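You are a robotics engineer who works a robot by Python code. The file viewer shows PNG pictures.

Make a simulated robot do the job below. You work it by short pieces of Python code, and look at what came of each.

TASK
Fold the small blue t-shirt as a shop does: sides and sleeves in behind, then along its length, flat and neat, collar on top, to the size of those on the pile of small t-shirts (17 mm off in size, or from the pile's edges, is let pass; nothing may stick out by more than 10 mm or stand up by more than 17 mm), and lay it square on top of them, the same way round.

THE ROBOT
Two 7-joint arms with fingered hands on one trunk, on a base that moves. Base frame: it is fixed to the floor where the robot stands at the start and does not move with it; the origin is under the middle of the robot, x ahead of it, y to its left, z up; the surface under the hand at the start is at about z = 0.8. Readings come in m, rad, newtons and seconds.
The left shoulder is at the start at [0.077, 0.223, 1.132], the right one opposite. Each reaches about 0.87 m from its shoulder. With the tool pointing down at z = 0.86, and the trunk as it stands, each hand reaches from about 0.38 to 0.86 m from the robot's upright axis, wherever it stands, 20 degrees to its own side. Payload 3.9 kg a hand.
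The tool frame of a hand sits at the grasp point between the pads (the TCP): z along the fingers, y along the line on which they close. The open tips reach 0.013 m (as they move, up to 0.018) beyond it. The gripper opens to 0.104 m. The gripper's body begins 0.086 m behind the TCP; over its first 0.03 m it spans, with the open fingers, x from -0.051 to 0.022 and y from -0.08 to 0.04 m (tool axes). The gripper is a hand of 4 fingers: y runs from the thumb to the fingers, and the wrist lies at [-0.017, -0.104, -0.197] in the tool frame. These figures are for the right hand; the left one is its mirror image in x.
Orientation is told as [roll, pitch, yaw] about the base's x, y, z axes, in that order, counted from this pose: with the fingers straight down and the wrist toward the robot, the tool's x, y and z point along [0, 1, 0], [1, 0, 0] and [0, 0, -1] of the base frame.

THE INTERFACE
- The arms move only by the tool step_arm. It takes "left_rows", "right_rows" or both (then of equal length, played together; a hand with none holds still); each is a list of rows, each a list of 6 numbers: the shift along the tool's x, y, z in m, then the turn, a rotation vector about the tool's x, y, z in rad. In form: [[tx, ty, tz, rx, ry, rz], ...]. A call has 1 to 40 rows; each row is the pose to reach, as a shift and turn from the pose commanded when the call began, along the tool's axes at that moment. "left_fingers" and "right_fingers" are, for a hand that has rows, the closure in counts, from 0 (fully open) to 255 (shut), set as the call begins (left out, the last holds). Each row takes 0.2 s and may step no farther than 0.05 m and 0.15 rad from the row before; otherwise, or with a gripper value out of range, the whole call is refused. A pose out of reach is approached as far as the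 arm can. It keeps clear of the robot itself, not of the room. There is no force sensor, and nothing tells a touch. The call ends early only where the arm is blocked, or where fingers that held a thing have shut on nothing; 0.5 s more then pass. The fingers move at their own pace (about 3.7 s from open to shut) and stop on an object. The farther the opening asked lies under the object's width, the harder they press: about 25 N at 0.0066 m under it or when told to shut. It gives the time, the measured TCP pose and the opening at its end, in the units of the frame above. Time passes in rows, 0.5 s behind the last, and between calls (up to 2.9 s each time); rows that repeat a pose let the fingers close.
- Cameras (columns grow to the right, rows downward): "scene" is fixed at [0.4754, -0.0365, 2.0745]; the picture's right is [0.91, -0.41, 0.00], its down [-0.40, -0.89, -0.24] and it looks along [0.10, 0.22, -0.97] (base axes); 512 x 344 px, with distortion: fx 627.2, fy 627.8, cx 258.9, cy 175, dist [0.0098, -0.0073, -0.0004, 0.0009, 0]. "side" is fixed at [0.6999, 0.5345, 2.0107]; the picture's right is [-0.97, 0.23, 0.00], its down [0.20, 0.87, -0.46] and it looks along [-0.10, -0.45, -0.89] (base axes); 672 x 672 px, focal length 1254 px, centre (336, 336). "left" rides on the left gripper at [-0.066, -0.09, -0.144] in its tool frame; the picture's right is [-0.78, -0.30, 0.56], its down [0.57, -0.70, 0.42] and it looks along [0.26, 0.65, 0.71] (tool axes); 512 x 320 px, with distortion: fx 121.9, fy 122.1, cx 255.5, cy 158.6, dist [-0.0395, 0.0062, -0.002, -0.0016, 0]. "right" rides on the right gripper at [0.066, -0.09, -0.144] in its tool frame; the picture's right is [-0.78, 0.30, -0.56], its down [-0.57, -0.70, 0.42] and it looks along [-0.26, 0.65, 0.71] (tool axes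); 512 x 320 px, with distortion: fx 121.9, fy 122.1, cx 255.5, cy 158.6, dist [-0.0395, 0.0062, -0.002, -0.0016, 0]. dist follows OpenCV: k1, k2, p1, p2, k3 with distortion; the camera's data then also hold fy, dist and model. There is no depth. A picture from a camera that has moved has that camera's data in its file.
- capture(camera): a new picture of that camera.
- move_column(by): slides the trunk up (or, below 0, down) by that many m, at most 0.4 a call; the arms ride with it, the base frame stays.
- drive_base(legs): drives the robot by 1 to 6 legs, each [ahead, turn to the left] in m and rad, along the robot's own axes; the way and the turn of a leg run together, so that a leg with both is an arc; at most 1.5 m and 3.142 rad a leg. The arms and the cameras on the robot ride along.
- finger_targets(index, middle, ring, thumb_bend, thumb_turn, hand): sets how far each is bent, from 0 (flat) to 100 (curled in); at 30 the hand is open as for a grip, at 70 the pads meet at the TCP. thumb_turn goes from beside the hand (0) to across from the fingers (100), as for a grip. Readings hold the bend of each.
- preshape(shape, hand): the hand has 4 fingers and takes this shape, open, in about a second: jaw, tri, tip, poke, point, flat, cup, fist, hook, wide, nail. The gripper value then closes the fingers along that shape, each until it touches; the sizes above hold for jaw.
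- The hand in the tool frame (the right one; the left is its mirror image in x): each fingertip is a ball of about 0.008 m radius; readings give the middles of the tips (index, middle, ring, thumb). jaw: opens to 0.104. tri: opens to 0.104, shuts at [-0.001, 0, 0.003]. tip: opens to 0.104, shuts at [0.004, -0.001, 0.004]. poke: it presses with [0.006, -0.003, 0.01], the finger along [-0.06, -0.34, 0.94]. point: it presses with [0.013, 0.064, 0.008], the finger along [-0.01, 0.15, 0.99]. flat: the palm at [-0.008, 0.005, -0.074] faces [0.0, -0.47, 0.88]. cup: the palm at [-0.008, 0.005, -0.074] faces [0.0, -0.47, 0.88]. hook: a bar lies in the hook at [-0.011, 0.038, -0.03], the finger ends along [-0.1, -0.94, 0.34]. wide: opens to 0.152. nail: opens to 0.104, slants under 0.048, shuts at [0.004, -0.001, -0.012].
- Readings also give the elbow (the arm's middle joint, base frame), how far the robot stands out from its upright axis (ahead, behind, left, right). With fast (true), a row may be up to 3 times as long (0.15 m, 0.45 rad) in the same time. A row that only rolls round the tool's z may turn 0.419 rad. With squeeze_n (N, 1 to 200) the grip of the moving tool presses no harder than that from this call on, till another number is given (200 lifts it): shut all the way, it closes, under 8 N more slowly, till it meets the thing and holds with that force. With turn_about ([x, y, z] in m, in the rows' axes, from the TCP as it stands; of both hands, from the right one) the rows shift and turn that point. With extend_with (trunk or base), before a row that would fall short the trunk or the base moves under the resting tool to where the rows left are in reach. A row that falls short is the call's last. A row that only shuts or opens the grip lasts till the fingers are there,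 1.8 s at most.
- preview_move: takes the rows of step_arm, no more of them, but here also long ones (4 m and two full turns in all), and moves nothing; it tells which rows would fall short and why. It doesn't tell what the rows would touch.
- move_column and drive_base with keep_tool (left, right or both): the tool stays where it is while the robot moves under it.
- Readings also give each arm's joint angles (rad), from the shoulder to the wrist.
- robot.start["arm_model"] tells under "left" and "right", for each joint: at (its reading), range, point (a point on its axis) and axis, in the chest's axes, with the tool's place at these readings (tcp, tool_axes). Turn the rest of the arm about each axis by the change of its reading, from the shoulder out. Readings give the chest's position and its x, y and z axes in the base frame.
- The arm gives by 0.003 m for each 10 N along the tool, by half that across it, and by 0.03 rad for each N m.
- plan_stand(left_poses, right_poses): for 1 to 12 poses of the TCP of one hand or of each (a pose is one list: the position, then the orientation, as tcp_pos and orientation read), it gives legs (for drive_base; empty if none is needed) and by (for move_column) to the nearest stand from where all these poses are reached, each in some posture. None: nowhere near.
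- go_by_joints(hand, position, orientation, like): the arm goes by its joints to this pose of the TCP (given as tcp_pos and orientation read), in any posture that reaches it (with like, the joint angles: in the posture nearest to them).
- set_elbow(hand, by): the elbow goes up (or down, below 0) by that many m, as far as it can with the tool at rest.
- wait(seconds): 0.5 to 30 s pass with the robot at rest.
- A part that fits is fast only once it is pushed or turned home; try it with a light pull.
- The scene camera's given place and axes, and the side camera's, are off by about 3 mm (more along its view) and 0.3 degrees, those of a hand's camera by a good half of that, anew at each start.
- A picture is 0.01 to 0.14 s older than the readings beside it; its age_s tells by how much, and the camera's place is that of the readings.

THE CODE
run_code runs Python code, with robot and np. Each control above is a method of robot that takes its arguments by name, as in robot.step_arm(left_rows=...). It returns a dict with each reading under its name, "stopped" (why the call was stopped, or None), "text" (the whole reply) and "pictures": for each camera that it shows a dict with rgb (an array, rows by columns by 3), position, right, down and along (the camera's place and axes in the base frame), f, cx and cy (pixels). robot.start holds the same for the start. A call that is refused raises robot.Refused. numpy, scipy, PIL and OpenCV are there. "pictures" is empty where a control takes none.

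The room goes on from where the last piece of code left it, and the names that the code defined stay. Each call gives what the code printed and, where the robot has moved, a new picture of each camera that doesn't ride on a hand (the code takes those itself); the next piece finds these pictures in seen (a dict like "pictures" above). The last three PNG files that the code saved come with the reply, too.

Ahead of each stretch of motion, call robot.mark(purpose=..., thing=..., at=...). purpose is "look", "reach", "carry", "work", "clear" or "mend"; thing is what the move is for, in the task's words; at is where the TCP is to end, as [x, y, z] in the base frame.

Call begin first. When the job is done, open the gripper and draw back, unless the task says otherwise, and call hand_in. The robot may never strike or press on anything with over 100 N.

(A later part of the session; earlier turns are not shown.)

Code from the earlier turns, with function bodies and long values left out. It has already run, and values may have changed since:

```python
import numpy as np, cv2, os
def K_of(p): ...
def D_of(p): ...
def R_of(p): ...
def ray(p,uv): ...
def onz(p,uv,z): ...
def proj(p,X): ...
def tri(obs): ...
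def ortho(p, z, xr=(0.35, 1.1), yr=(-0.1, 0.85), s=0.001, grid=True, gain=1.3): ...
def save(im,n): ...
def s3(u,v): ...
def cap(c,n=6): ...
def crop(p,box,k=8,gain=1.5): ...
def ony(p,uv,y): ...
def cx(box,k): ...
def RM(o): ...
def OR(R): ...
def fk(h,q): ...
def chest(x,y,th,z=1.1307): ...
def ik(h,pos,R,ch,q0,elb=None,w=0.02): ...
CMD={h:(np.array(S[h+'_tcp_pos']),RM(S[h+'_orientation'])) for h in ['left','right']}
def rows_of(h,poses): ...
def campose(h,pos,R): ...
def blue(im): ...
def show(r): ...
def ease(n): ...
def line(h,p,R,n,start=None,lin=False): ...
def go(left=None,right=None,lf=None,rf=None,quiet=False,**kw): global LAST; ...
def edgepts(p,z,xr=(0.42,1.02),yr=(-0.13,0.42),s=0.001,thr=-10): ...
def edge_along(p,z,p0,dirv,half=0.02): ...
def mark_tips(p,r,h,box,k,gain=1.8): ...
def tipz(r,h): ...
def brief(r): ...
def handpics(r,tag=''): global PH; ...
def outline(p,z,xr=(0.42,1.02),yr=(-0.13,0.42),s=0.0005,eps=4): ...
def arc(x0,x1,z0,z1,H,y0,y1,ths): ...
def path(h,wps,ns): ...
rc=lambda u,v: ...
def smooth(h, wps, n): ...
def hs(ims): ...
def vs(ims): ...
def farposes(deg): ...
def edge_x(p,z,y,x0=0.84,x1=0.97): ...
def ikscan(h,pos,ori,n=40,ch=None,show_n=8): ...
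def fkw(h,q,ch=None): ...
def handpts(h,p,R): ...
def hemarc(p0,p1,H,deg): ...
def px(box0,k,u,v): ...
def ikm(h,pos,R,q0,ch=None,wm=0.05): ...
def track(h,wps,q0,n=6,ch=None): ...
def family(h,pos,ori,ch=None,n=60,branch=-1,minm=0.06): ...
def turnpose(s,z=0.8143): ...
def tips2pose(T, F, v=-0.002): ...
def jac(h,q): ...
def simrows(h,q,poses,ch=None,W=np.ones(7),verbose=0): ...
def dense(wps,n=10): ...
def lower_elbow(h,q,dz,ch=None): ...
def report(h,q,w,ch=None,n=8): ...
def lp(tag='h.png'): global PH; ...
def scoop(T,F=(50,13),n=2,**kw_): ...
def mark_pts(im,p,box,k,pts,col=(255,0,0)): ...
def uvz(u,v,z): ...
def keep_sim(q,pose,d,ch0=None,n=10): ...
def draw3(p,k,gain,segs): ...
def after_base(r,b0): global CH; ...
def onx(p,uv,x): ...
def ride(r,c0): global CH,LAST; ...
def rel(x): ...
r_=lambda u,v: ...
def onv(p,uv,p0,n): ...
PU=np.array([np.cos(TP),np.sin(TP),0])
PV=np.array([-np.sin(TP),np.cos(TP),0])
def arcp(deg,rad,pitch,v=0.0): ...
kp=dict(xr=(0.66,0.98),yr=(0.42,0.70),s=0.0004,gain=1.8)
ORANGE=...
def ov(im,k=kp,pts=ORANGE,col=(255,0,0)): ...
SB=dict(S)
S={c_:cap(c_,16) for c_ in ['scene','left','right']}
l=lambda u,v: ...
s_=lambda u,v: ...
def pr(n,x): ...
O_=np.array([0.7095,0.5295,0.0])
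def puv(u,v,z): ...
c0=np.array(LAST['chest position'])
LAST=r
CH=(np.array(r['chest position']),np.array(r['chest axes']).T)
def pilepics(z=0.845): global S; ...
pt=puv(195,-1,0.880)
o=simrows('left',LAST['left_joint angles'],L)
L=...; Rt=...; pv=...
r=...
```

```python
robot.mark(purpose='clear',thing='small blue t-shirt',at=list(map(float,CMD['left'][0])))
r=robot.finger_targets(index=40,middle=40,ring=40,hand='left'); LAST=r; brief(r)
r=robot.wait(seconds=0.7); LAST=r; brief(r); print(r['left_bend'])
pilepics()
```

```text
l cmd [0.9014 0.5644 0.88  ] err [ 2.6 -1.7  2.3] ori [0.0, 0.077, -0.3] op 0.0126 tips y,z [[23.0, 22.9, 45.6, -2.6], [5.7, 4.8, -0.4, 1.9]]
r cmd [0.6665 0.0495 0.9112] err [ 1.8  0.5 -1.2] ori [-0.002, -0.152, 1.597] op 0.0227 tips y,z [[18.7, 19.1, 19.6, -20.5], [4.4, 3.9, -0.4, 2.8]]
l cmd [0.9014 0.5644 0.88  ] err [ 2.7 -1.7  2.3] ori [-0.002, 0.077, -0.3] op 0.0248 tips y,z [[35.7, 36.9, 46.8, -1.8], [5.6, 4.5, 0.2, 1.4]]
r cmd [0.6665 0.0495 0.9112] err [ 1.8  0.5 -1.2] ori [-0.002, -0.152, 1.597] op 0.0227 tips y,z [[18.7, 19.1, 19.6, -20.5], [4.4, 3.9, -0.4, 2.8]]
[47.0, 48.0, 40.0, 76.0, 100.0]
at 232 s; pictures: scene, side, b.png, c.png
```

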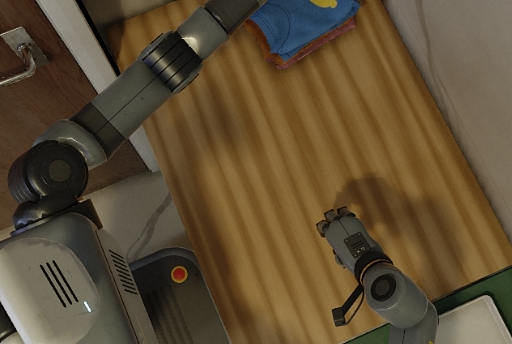

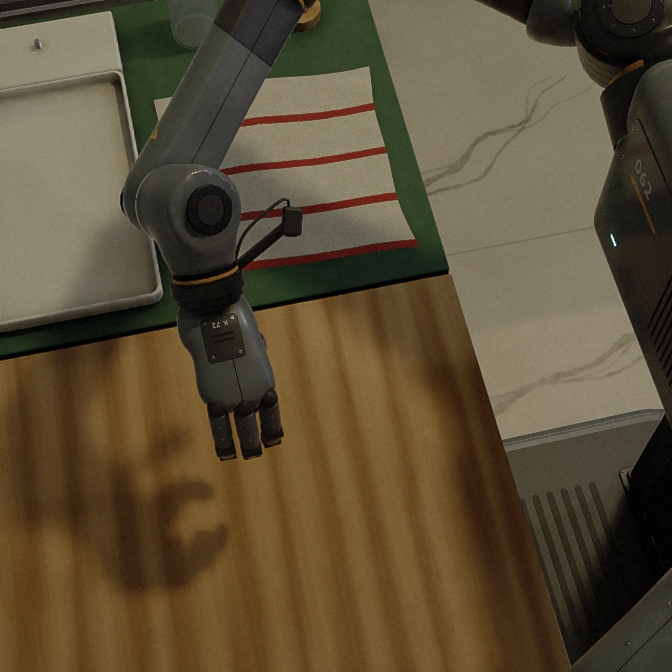

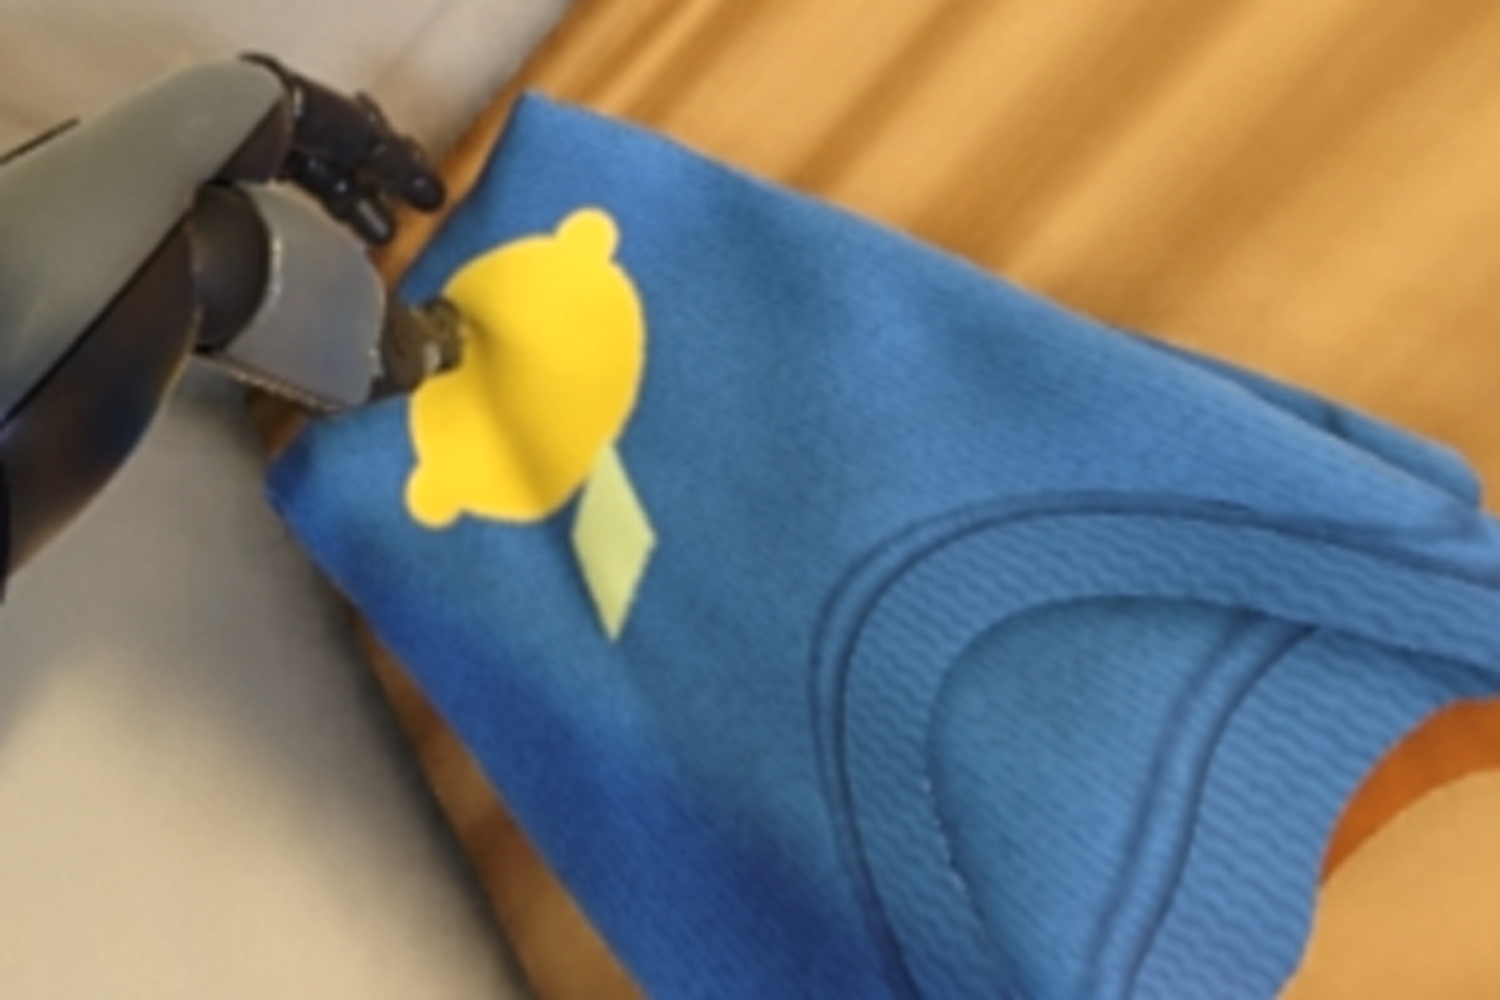

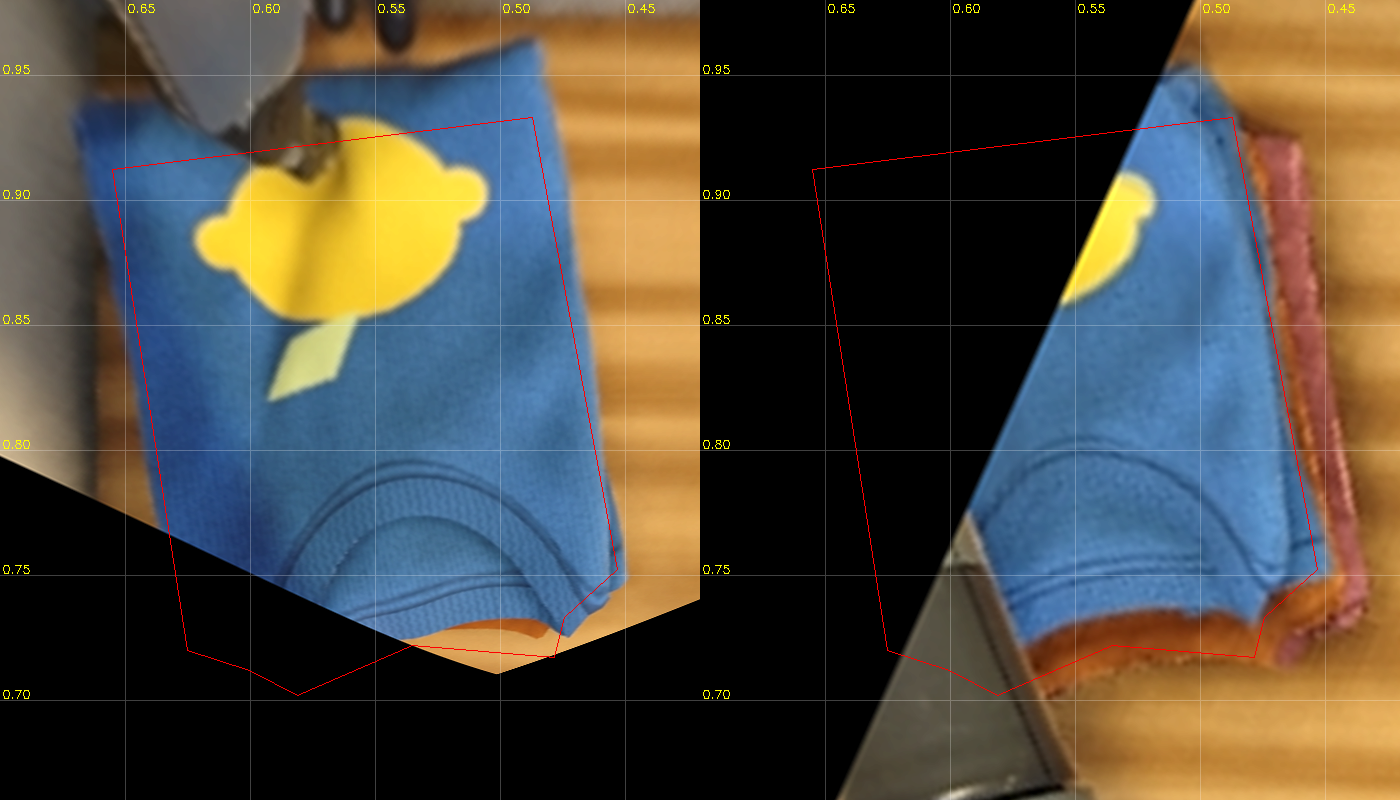

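```python
SA=dict(S); 
robot.mark(purpose='clear',thing='small blue t-shirt',at=[0.90,0.50,0.95])
L=smooth('left',[((0.9014,0.562,0.91),RM((0,0.06,-0.25)),2),((0.90,0.50,0.95),RM((0,0.1,0.2)),8)],8)
o=simrows('left',LAST['left_joint angles'],L); print(np.round(o[-1][0],2),o[-1][1],max(e[1] for _,e in o))
pv=robot.preview_move(left_rows=rows_of('left',L))['text'][:200]; print(pv)
if pv.startswith('every'):
    r=go(L); brief(r)
    S={c_:cap(c_,16) for c_ in ['scene','left','right']}
    save(crop(S['left'],(150,130,430,320),5,1.8),'a.png')
    save(crop(S['scene'],(225,0,375,85),11,2.0),'b.png')
    save(hs([ov(ortho(S['left'],0.845,**kp)),ov(ortho(S['scene'],0.845,**kp))]),'c.png')
```

```text
[ 0.87  0.56  0.06  1.14  0.38 -1.52  0.15] [0.5052 0.4172 1.0143] 0.44203235739776553
every row is in reach
left fingertips at the last pose, as now bent (base frame): [[0.949, 0.496, 0.944], [0.945, 0.518, 0.944], [0.941, 0.54, 0.948], [0.9, 0.499, 0.953]]
left tcp [0.9027 0.4982 0.952 ] err mm [ 2.7 -1.8  2. ] ori [-0.003, 0.094, 0.199] open 0.0342 bend [40.0, 40.0, 40.0, 75.0, 100.0] elbow [0.5068, 0.4162, 1.0161]
right tcp [0.6683 0.0499 0.91  ] err mm [ 1.8  0.4 -1.2] ori [-0.002, -0.152, 1.597] open 0.0227 bend [61.0, 61.0, 61.0, 61.0, 100.0] elbow [0.479, -0.349, 1.146]
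stopped None t 234.1 chest [0.1872, 0.078, 1.1344] out [0.79, 0.24, 0.47, 0.5]
l cmd [0.9  0.5  0.95] err [ 2.7 -1.8  2. ] ori [-0.003, 0.094, 0.199] op 0.0342 tips y,z [[45.8, 47.7, 46.8, -0.9], [4.3, 4.1, 0.2, 0.9]]
r cmd [0.6665 0.0495 0.9112] err [ 1.8  0.4 -1.2] ori [-0.002, -0.152, 1.597] op 0.0227 tips y,z [[18.7, 19.1, 19.6, -20.5], [4.4, 3.9, -0.4, 2.8]]
at 234 s; pictures: scene, side, a.png, b.png, c.png
```

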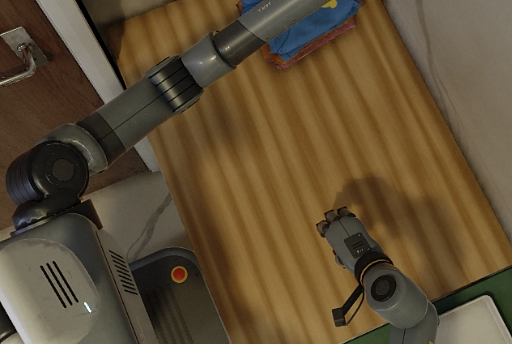

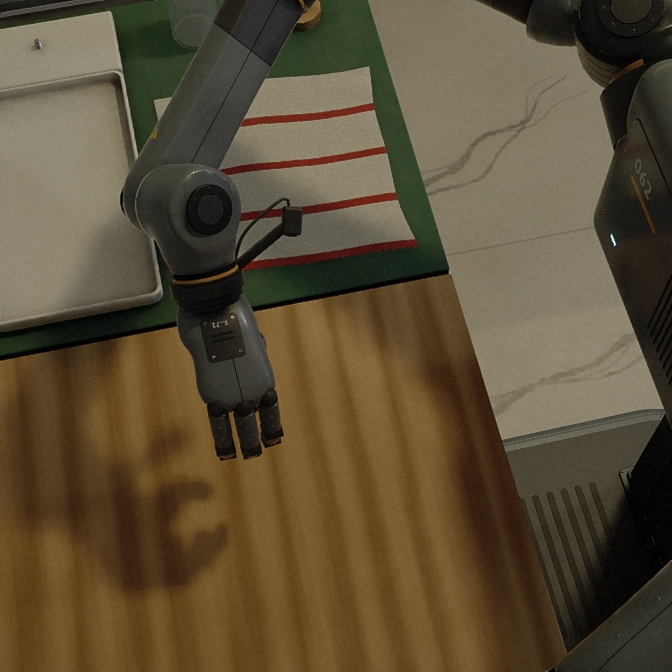

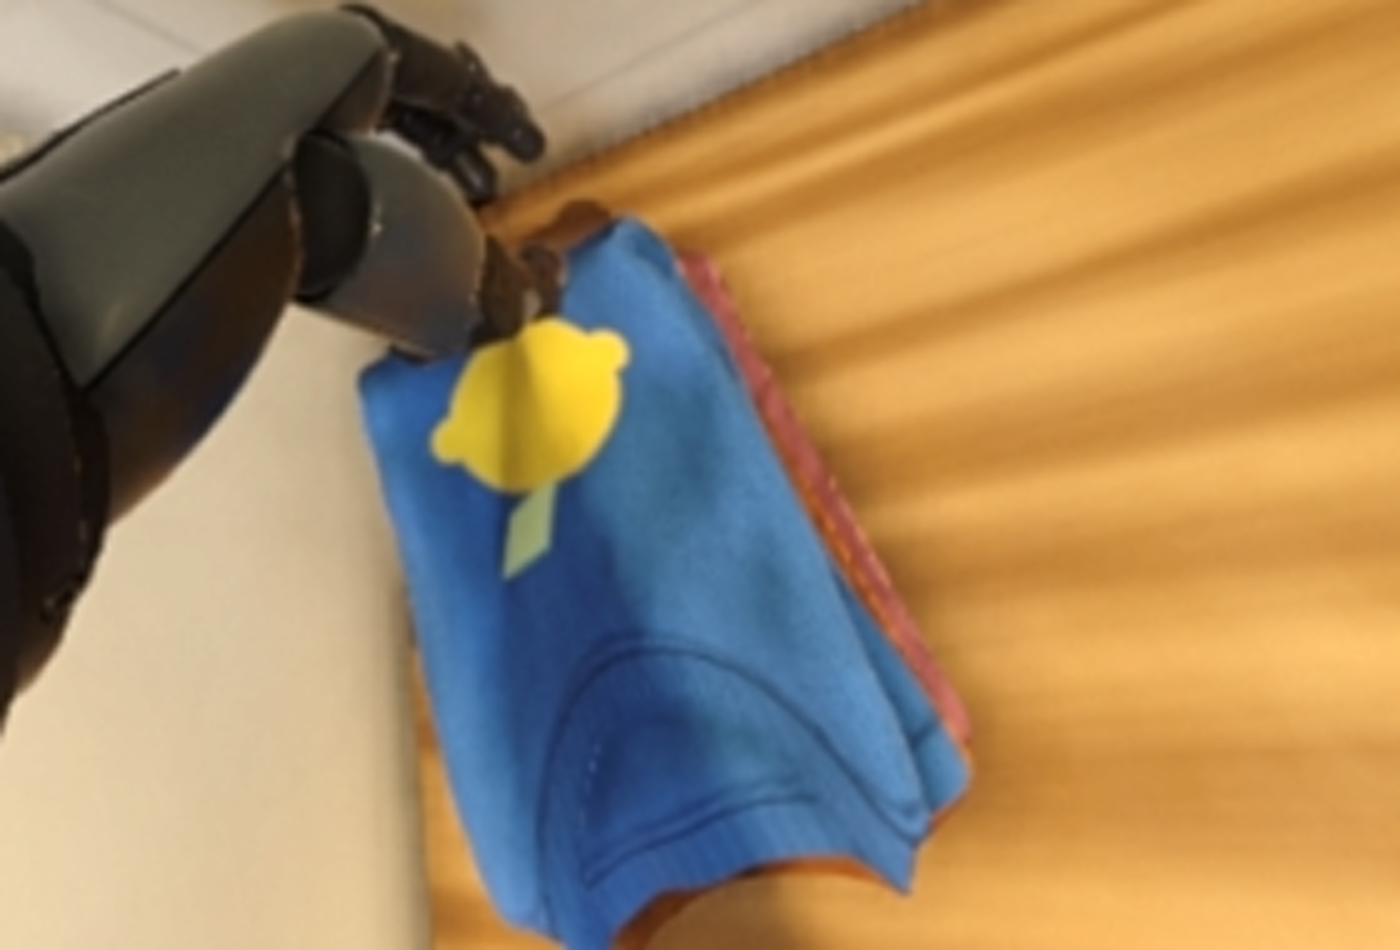

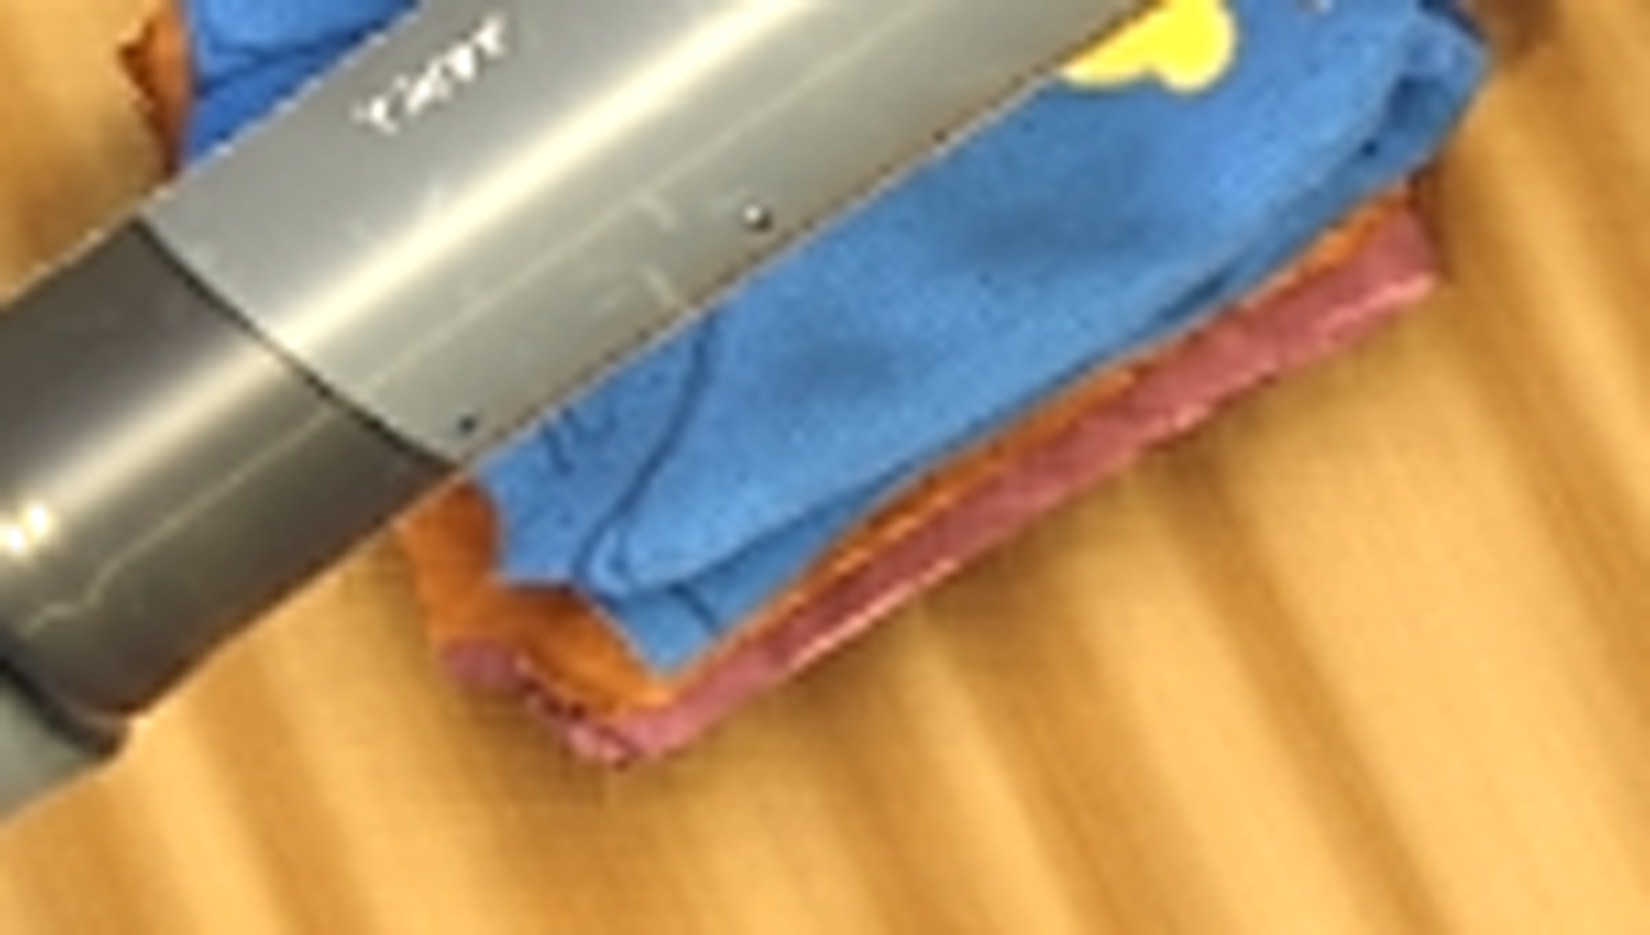

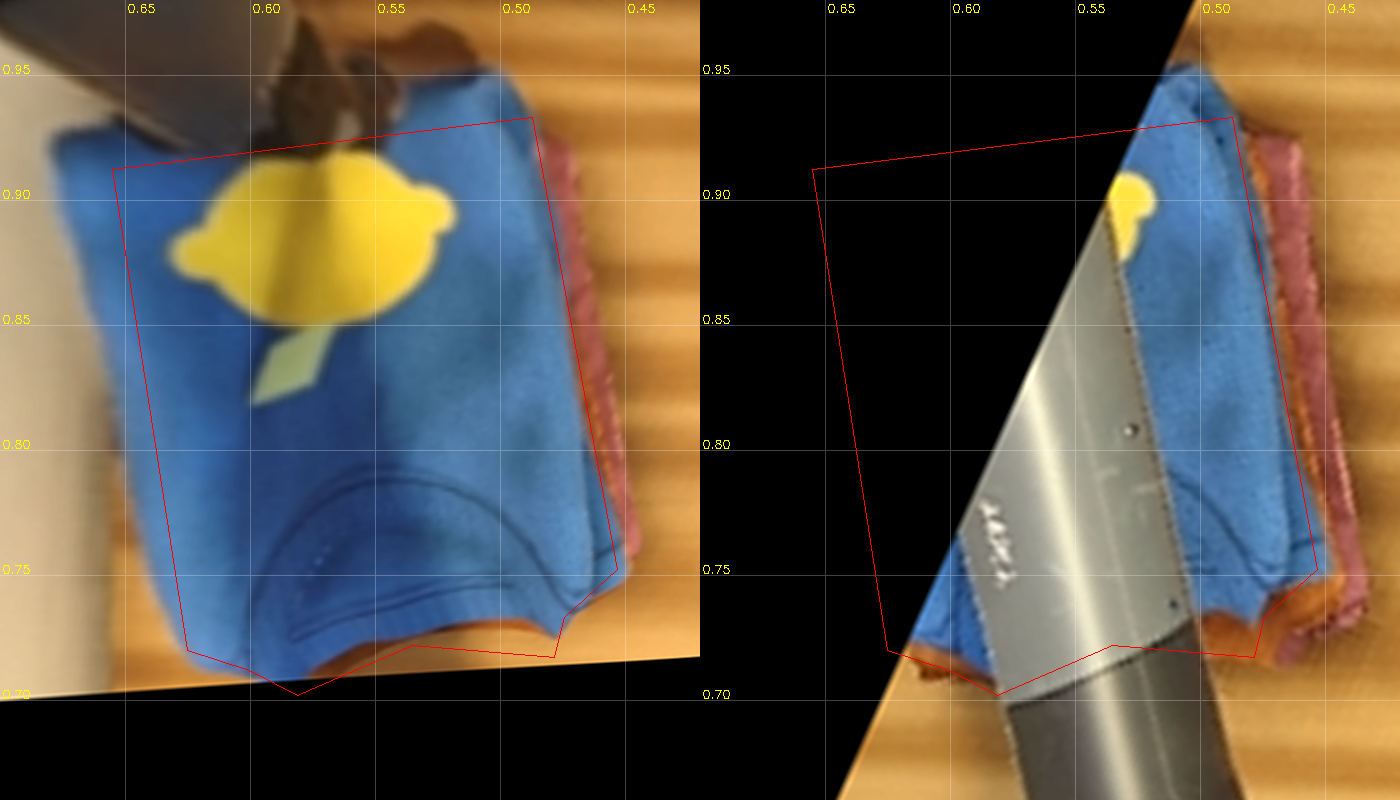

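```python
S={c_:cap(c_,12) for c_ in ['scene','left','right','side']}
save(S['side']['rgb'],'a.png')
save(crop(S['left'],(170,120,470,320),5,1.8),'b.png')
save(hs([ov(ortho(S['left'],0.845,**kp)),ov(ortho(S['scene'],0.845,**kp))]),'c.png')
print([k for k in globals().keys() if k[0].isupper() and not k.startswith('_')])
```

```text
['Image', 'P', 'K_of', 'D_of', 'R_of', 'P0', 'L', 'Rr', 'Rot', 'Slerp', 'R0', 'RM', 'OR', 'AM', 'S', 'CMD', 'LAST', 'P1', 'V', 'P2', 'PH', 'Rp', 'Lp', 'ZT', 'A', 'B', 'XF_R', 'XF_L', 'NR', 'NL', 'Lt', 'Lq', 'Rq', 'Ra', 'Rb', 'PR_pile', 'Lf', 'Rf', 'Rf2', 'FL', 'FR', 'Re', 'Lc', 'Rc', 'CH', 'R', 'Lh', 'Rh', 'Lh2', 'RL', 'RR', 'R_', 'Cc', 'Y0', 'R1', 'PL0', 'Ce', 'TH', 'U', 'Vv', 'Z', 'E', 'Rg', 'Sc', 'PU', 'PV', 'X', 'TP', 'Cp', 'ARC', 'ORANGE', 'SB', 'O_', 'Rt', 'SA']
at 234 s; pictures: a.png, b.png, c.png
```

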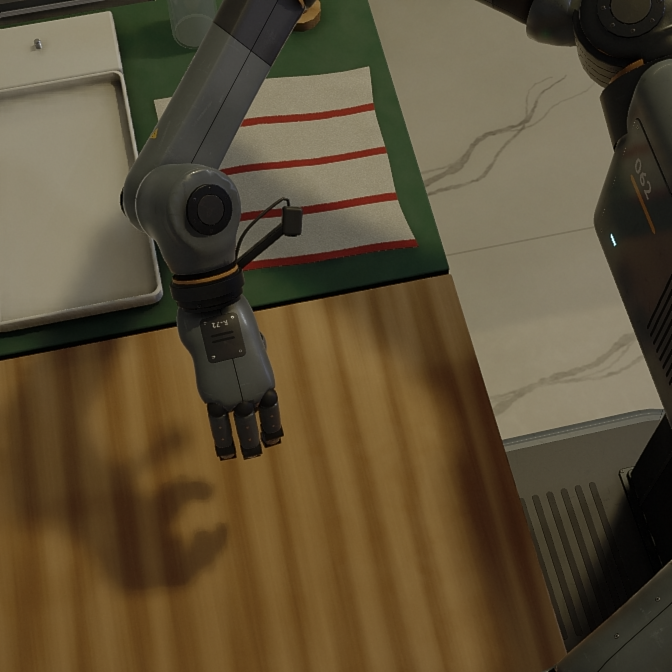

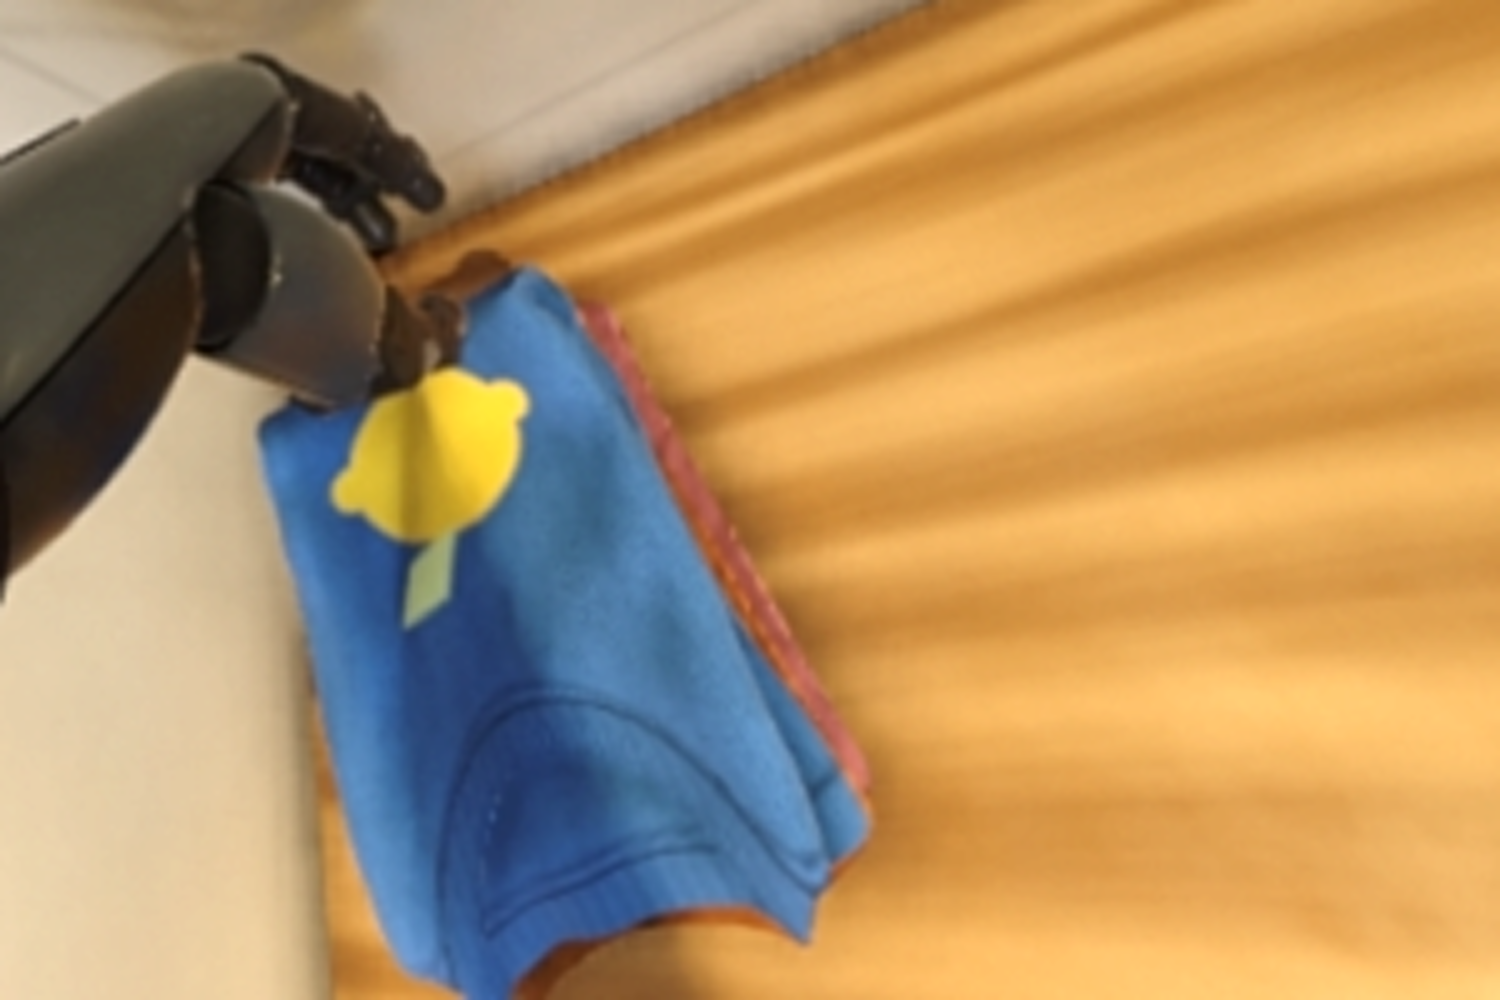

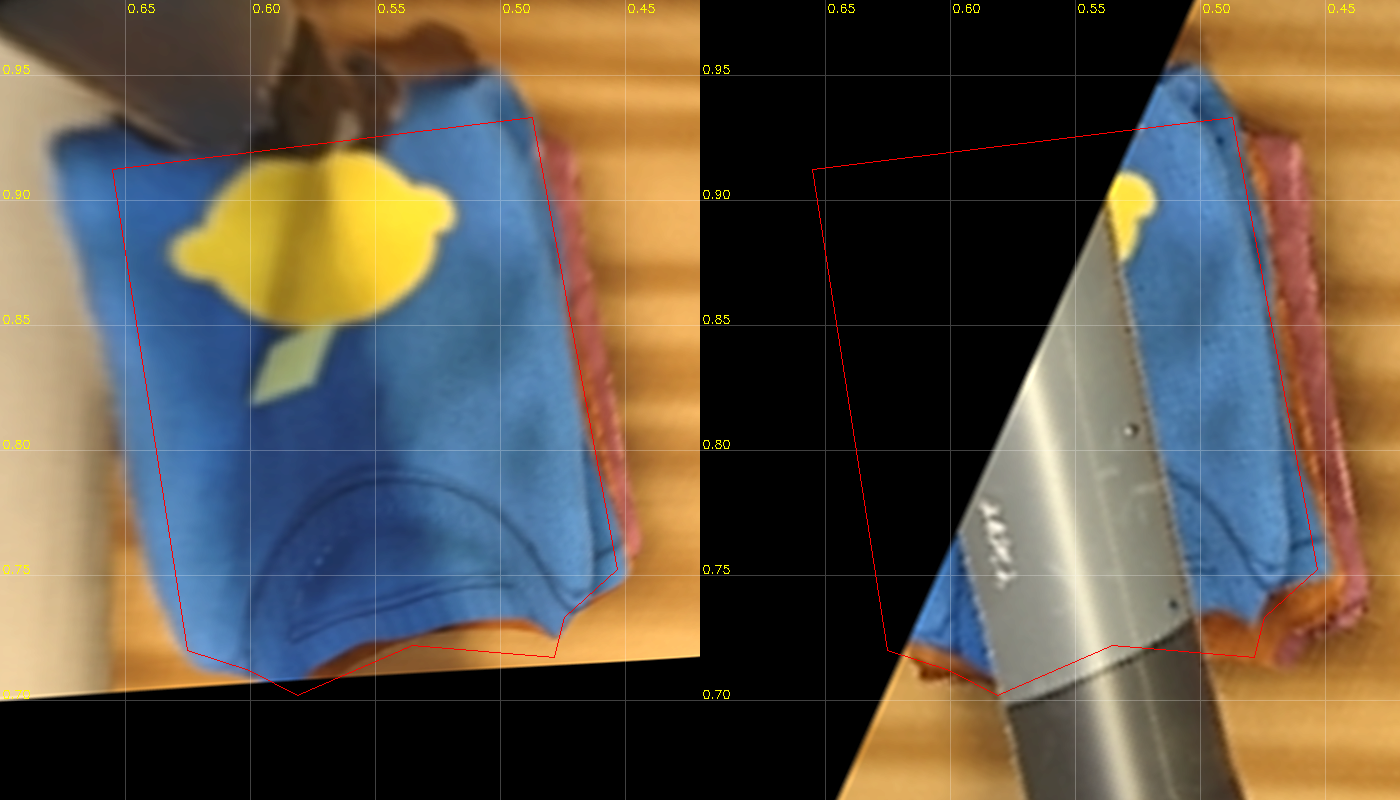

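```python
for n,p in [('SAleft',SA['left']),('Sleft',S['left']),('Sright',S['right'])]:
    print(n,np.round(p['position'],4),np.round(p['along'],3))
print(type(SB), SB.keys() if hasattr(SB,'keys') else None)
save(crop(SA['left'],(170,100,470,320),5,1.8),'a.png')
save(crop(S['right'],(0,0,512,320),3,1.8),'b.png')
uv=proj(S['scene'],np.c_[ORANGE,np.full(len(ORANGE),0.83)]); print(uv)
save(crop(S['scene'],(250,0,400,90),12,1.6),'c.png')
```

```text
SAleft [0.808  0.5224 1.0328] [ 0.645  0.078 -0.76 ]
Sleft [0.84   0.4184 1.1041] [ 0.516  0.372 -0.772]
Sright [ 0.6051 -0.0623  1.0389] [ 0.246  0.755 -0.607]
<class 'dict'> dict_keys(['scene', 'left', 'right'])
[[283.8017  61.5762]
 [352.9071  16.8664]
 [311.3941 -42.2406]
 [237.9671   0.6393]
 [239.1838  11.4559]
 [238.4659  20.4116]
 [255.4379  34.6955]
 [264.0974  57.8704]
 [271.67    56.6288]]
at 234 s; pictures: a.png, b.png, c.png
```

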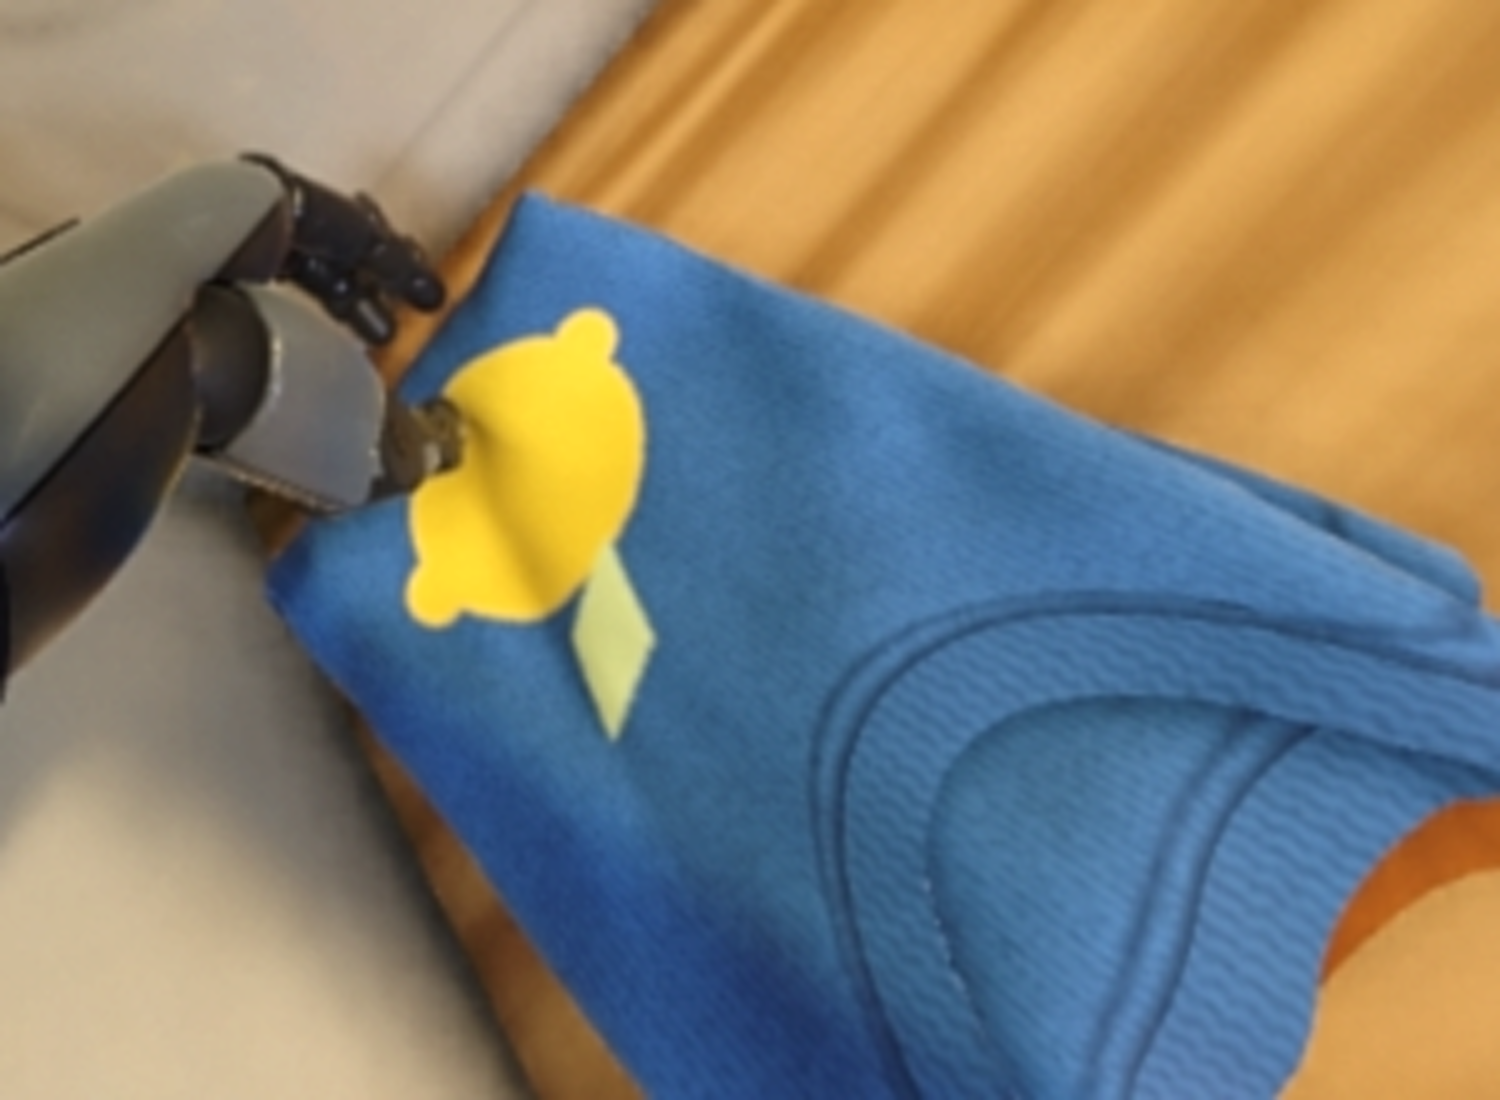

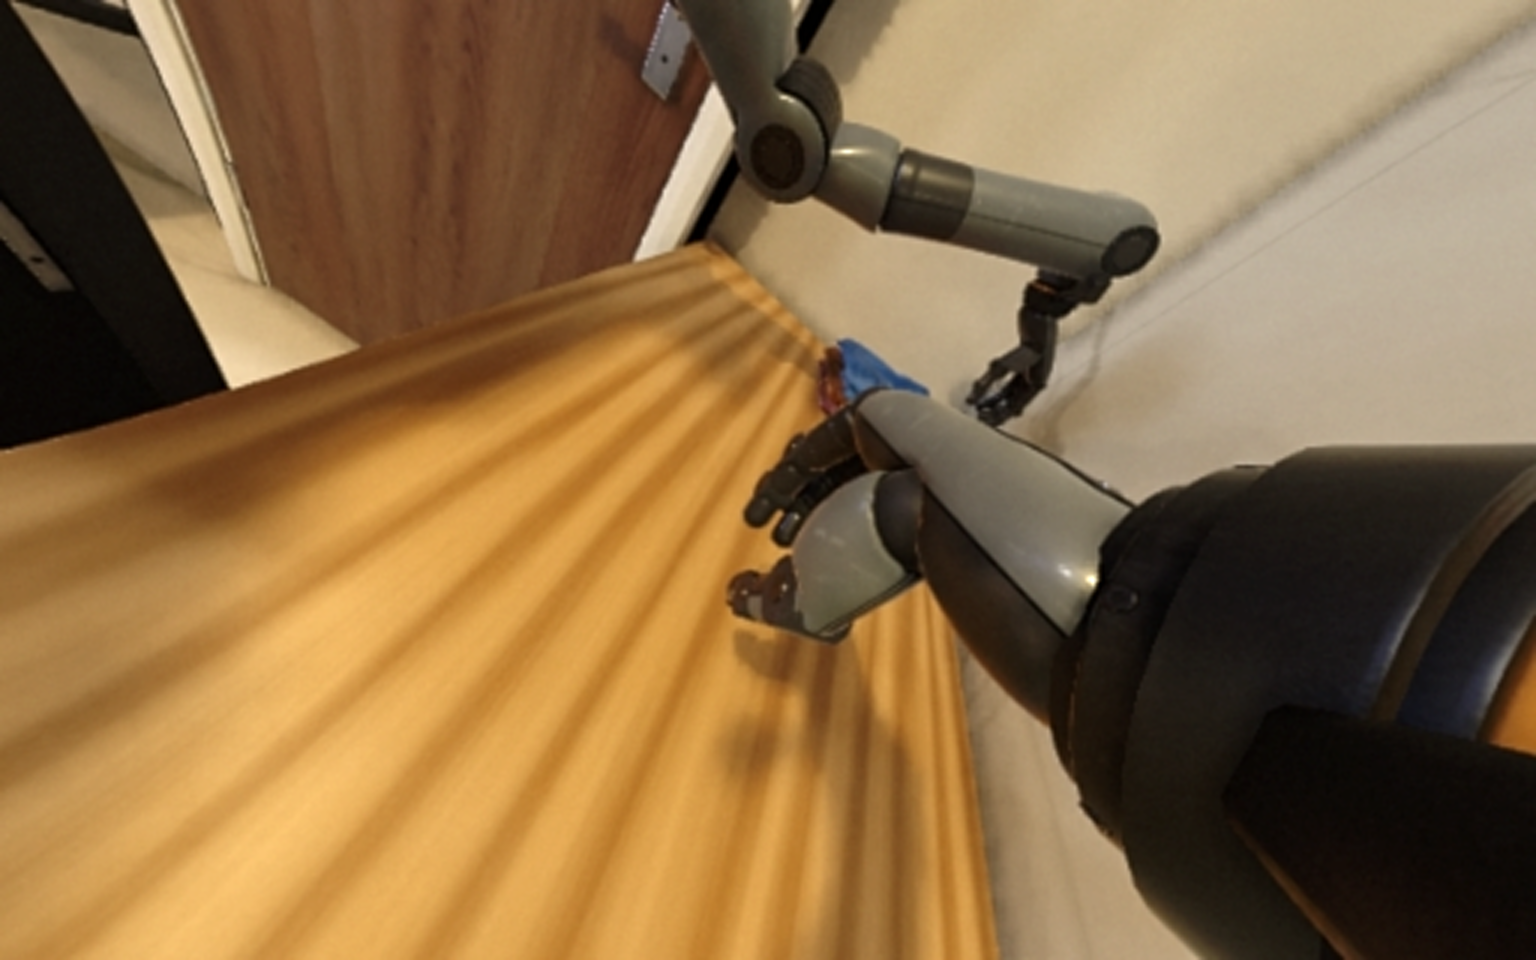

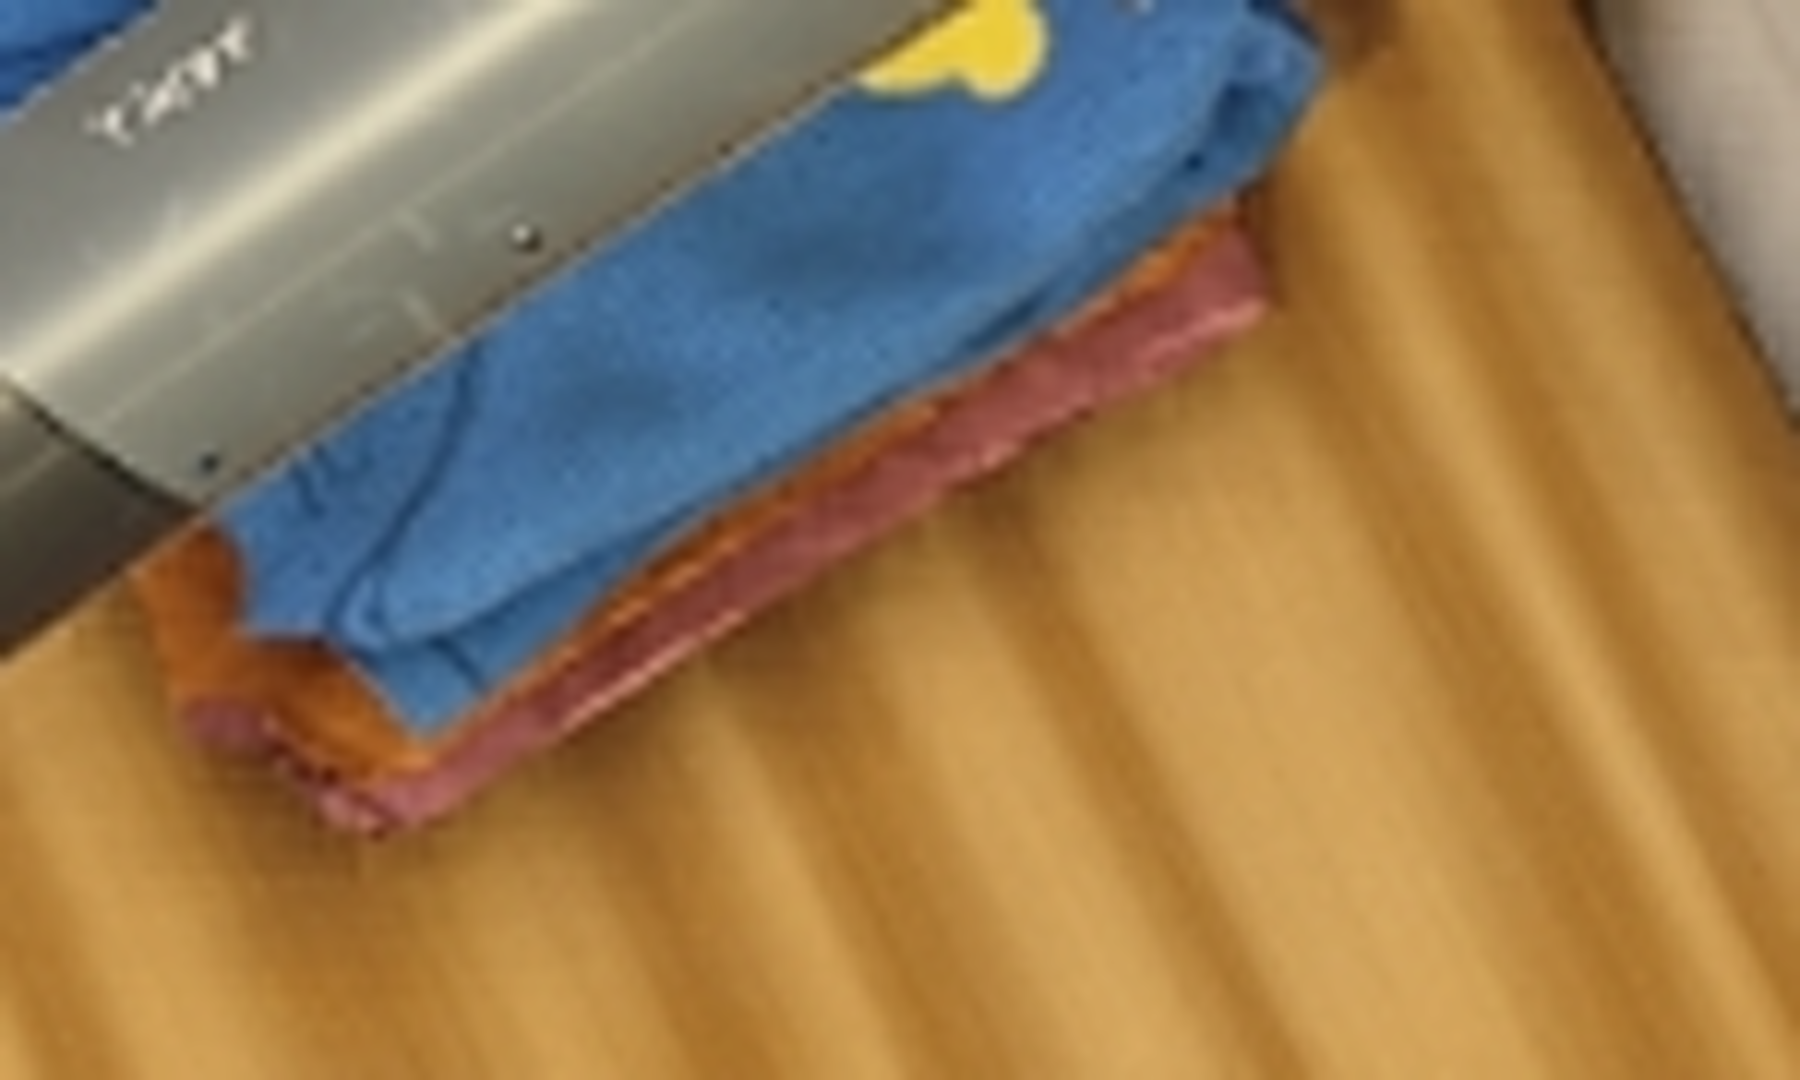

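```python
def uvz(X): return np.round([(X[:2]-O_[:2])@PU[:2]*1000,(X[:2]-O_[:2])@PV[:2]*1000,X[2]*1000],1)
l=lambda u,v:(S['left'],px((170,120),5,u,v)); s_=lambda u,v:(S['scene'],px((250,0),12,u,v)); la=lambda u,v:(SA['left'],px((170,100),5,u,v))
F={'collar tip R':[l(808,942),s_(240,632)],
 'hem corner R':[l(870,828),s_(425,738)],
 'hem corner R3':[l(870,828),s_(425,738),la(1478,585)],
 'hem seam R':[l(838,775),s_(485,690)],
 'nub R':[l(508,400),s_(995,45)],
 'nub R ll':[l(508,400),la(588,336)],
 'nub L ll':[l(352,492),la(435,597)],
 'leaf ll':[l(406,628),la(614,742)],
 'fold R ll':[l(528,267),la(528,192)],
 'fold R ls':[l(528,267),s_(1290,25)],
 'fold L ll':[l(260,432),la(268,590)],
 'pink far R':[l(615,312),s_(1270,305)],
 'collar low':[l(545,686),la(900,640)],
}
for k_,o in F.items():
    X,res=tri(o); print(k_,np.round(X,4),uvz(X),res)
print([uvz(np.r_[p,0.83]) for p in ORANGE])
for nm,pt,z in [('or far R',(1240,205),0.826),('pink far R',(1270,305),0.808),('pink near R',(370,835),0.808),('pink tip',(185,715),0.815),('or shoulder',(420,770),0.826),('blue far',(1322,65),0.845),('blue far',(1322,65),0.835)]:
    print(nm,uvz(onz(S['scene'],px((250,0),12,*pt),z)))
```

```text
collar tip R [0.7285 0.4754 0.8524] [  8.7 -56.6 852.4] [0.0003, 0.0003]
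hem corner R [0.7505 0.4478 0.8467] [ 25.3 -87.8 846.7] [0.0014, 0.0014]
hem corner R3 [0.7483 0.4499 0.8437] [ 23.5 -85.4 843.7] [0.0005, 0.0041, 0.0046]
hem seam R [0.7633 0.4506 0.8494] [ 38.4 -87.4 849.4] [0.0013, 0.0013]
nub R [0.8879 0.5105 0.8834] [171.9 -51.4 883.4] [0.0005, 0.0005]
nub R ll [0.89   0.5159 0.8709] [174.9 -46.6 870.9] [0.0006, 0.0006]
nub L ll [0.8741 0.6024 0.8656] [175.2  41.4 865.6] [0.0004, 0.0004]
leaf ll [0.819  0.5872 0.8607] [118.3  36.6 860.7] [0.0007, 0.0007]
fold R ll [0.9383 0.4912 0.8747] [217.9 -79.8 874.7] [0.0003, 0.0003]
fold R ls [0.9272 0.4825 0.9044] [205.3 -86.3 904.4] [0.0013, 0.0013]
fold L ll [0.9094 0.6411 0.8811] [217.   72.9 881.1] [0.0004, 0.0004]
pink far R [0.9295 0.4735 0.8174] [205.9 -95.5 817.4] [0.0045, 0.0045]
collar low [0.7973 0.5239 0.8791] [ 85.3 -21.7 879.1] [0.0014, 0.0014]
[array([ 27.7, -83. , 830. ]), array([211.9, -82.9, 830. ]), array([222.1,  86.1, 830. ]), array([ 27.9,  91.9, 830. ]), array([ 15.4,  68.8, 830. ]), array([  2.1,  52. , 830. ]), array([ 13.3,   3.1, 830. ]), array([ -2.1, -52. , 830. ]), array([ 12.9, -58.9, 830. ])]
or far R [213.9 -81.1 826. ]
pink far R [214.3 -94.2 808. ]
pink near R [ 17.8 -85.7 808. ]
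pink tip [  1.8 -50.  815. ]
or shoulder [ 27.3 -86.7 826. ]
blue far [234.2 -73.9 845. ]
blue far [238.9 -70.3 835. ]
at 234 s; pictures: none, as the robot has not moved
```

```python
for n in ['P','P0','P1','P2','V','Sc','PH','L','Lp','Rp','PL0','PR_pile']:
    o=globals()[n]
    if isinstance(o,dict):
        if 'rgb' in o: print(n,'pic',np.round(o['position'],3))
        else: print(n,{k:(np.round(v['position'],3).tolist() if isinstance(v,dict) and 'position' in v else type(v)) for k,v in o.items()})
    else: print(n,type(o))
print({k:np.round(v['position'],3).tolist() for k,v in SB.items()})
pp=robot.start['pictures']
print(pp.keys())
save(crop(pp['scene'],(225,0,375,90),12,1.6),'a.png')
save(hs([ov(ortho(SB['left'],0.828,**kp)),ov(ortho(pp['scene'],0.828,**kp))]),'b.png')
save(ortho(pp['scene'],0.803,xr=(0.38,1.05),yr=(-0.15,0.5),s=0.0006),'c.png')
```

```text
P {'scene': [0.475, -0.036, 2.074], 'side': [0.7, 0.534, 2.011], 'left': [0.402, 0.318, 1.258], 'right': [0.514, -0.064, 1.246]}
P0 {'scene': [0.475, -0.036, 2.074], 'side': [0.7, 0.534, 2.011], 'left': [0.402, 0.318, 1.258], 'right': [0.514, -0.064, 1.246]}
P1 {'scene': [0.475, -0.036, 2.074], 'left': [0.406, 0.222, 1.154], 'right': [0.486, -0.064, 1.145]}
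P2 {'left': [0.405, 0.188, 0.972], 'right': [0.482, -0.002, 0.973]}
V <class 'numpy.ndarray'>
Sc pic [ 0.475 -0.036  2.074]
PH {'left': [0.37, 0.249, 1.017], 'right': [0.369, -0.062, 1.039]}
L <class 'list'>
Lp <class 'numpy.ndarray'>
Rp <class 'numpy.ndarray'>
PL0 pic [0.61  0.238 0.961]
PR_pile pic [0.769 0.27  0.954]
{'scene': [0.475, -0.036, 2.074], 'left': [0.845, 0.484, 1.051], 'right': [0.605, -0.063, 1.129]}
dict_keys(['scene', 'right', 'left', 'side'])
at 234 s; pictures: a.png, b.png, c.png
```

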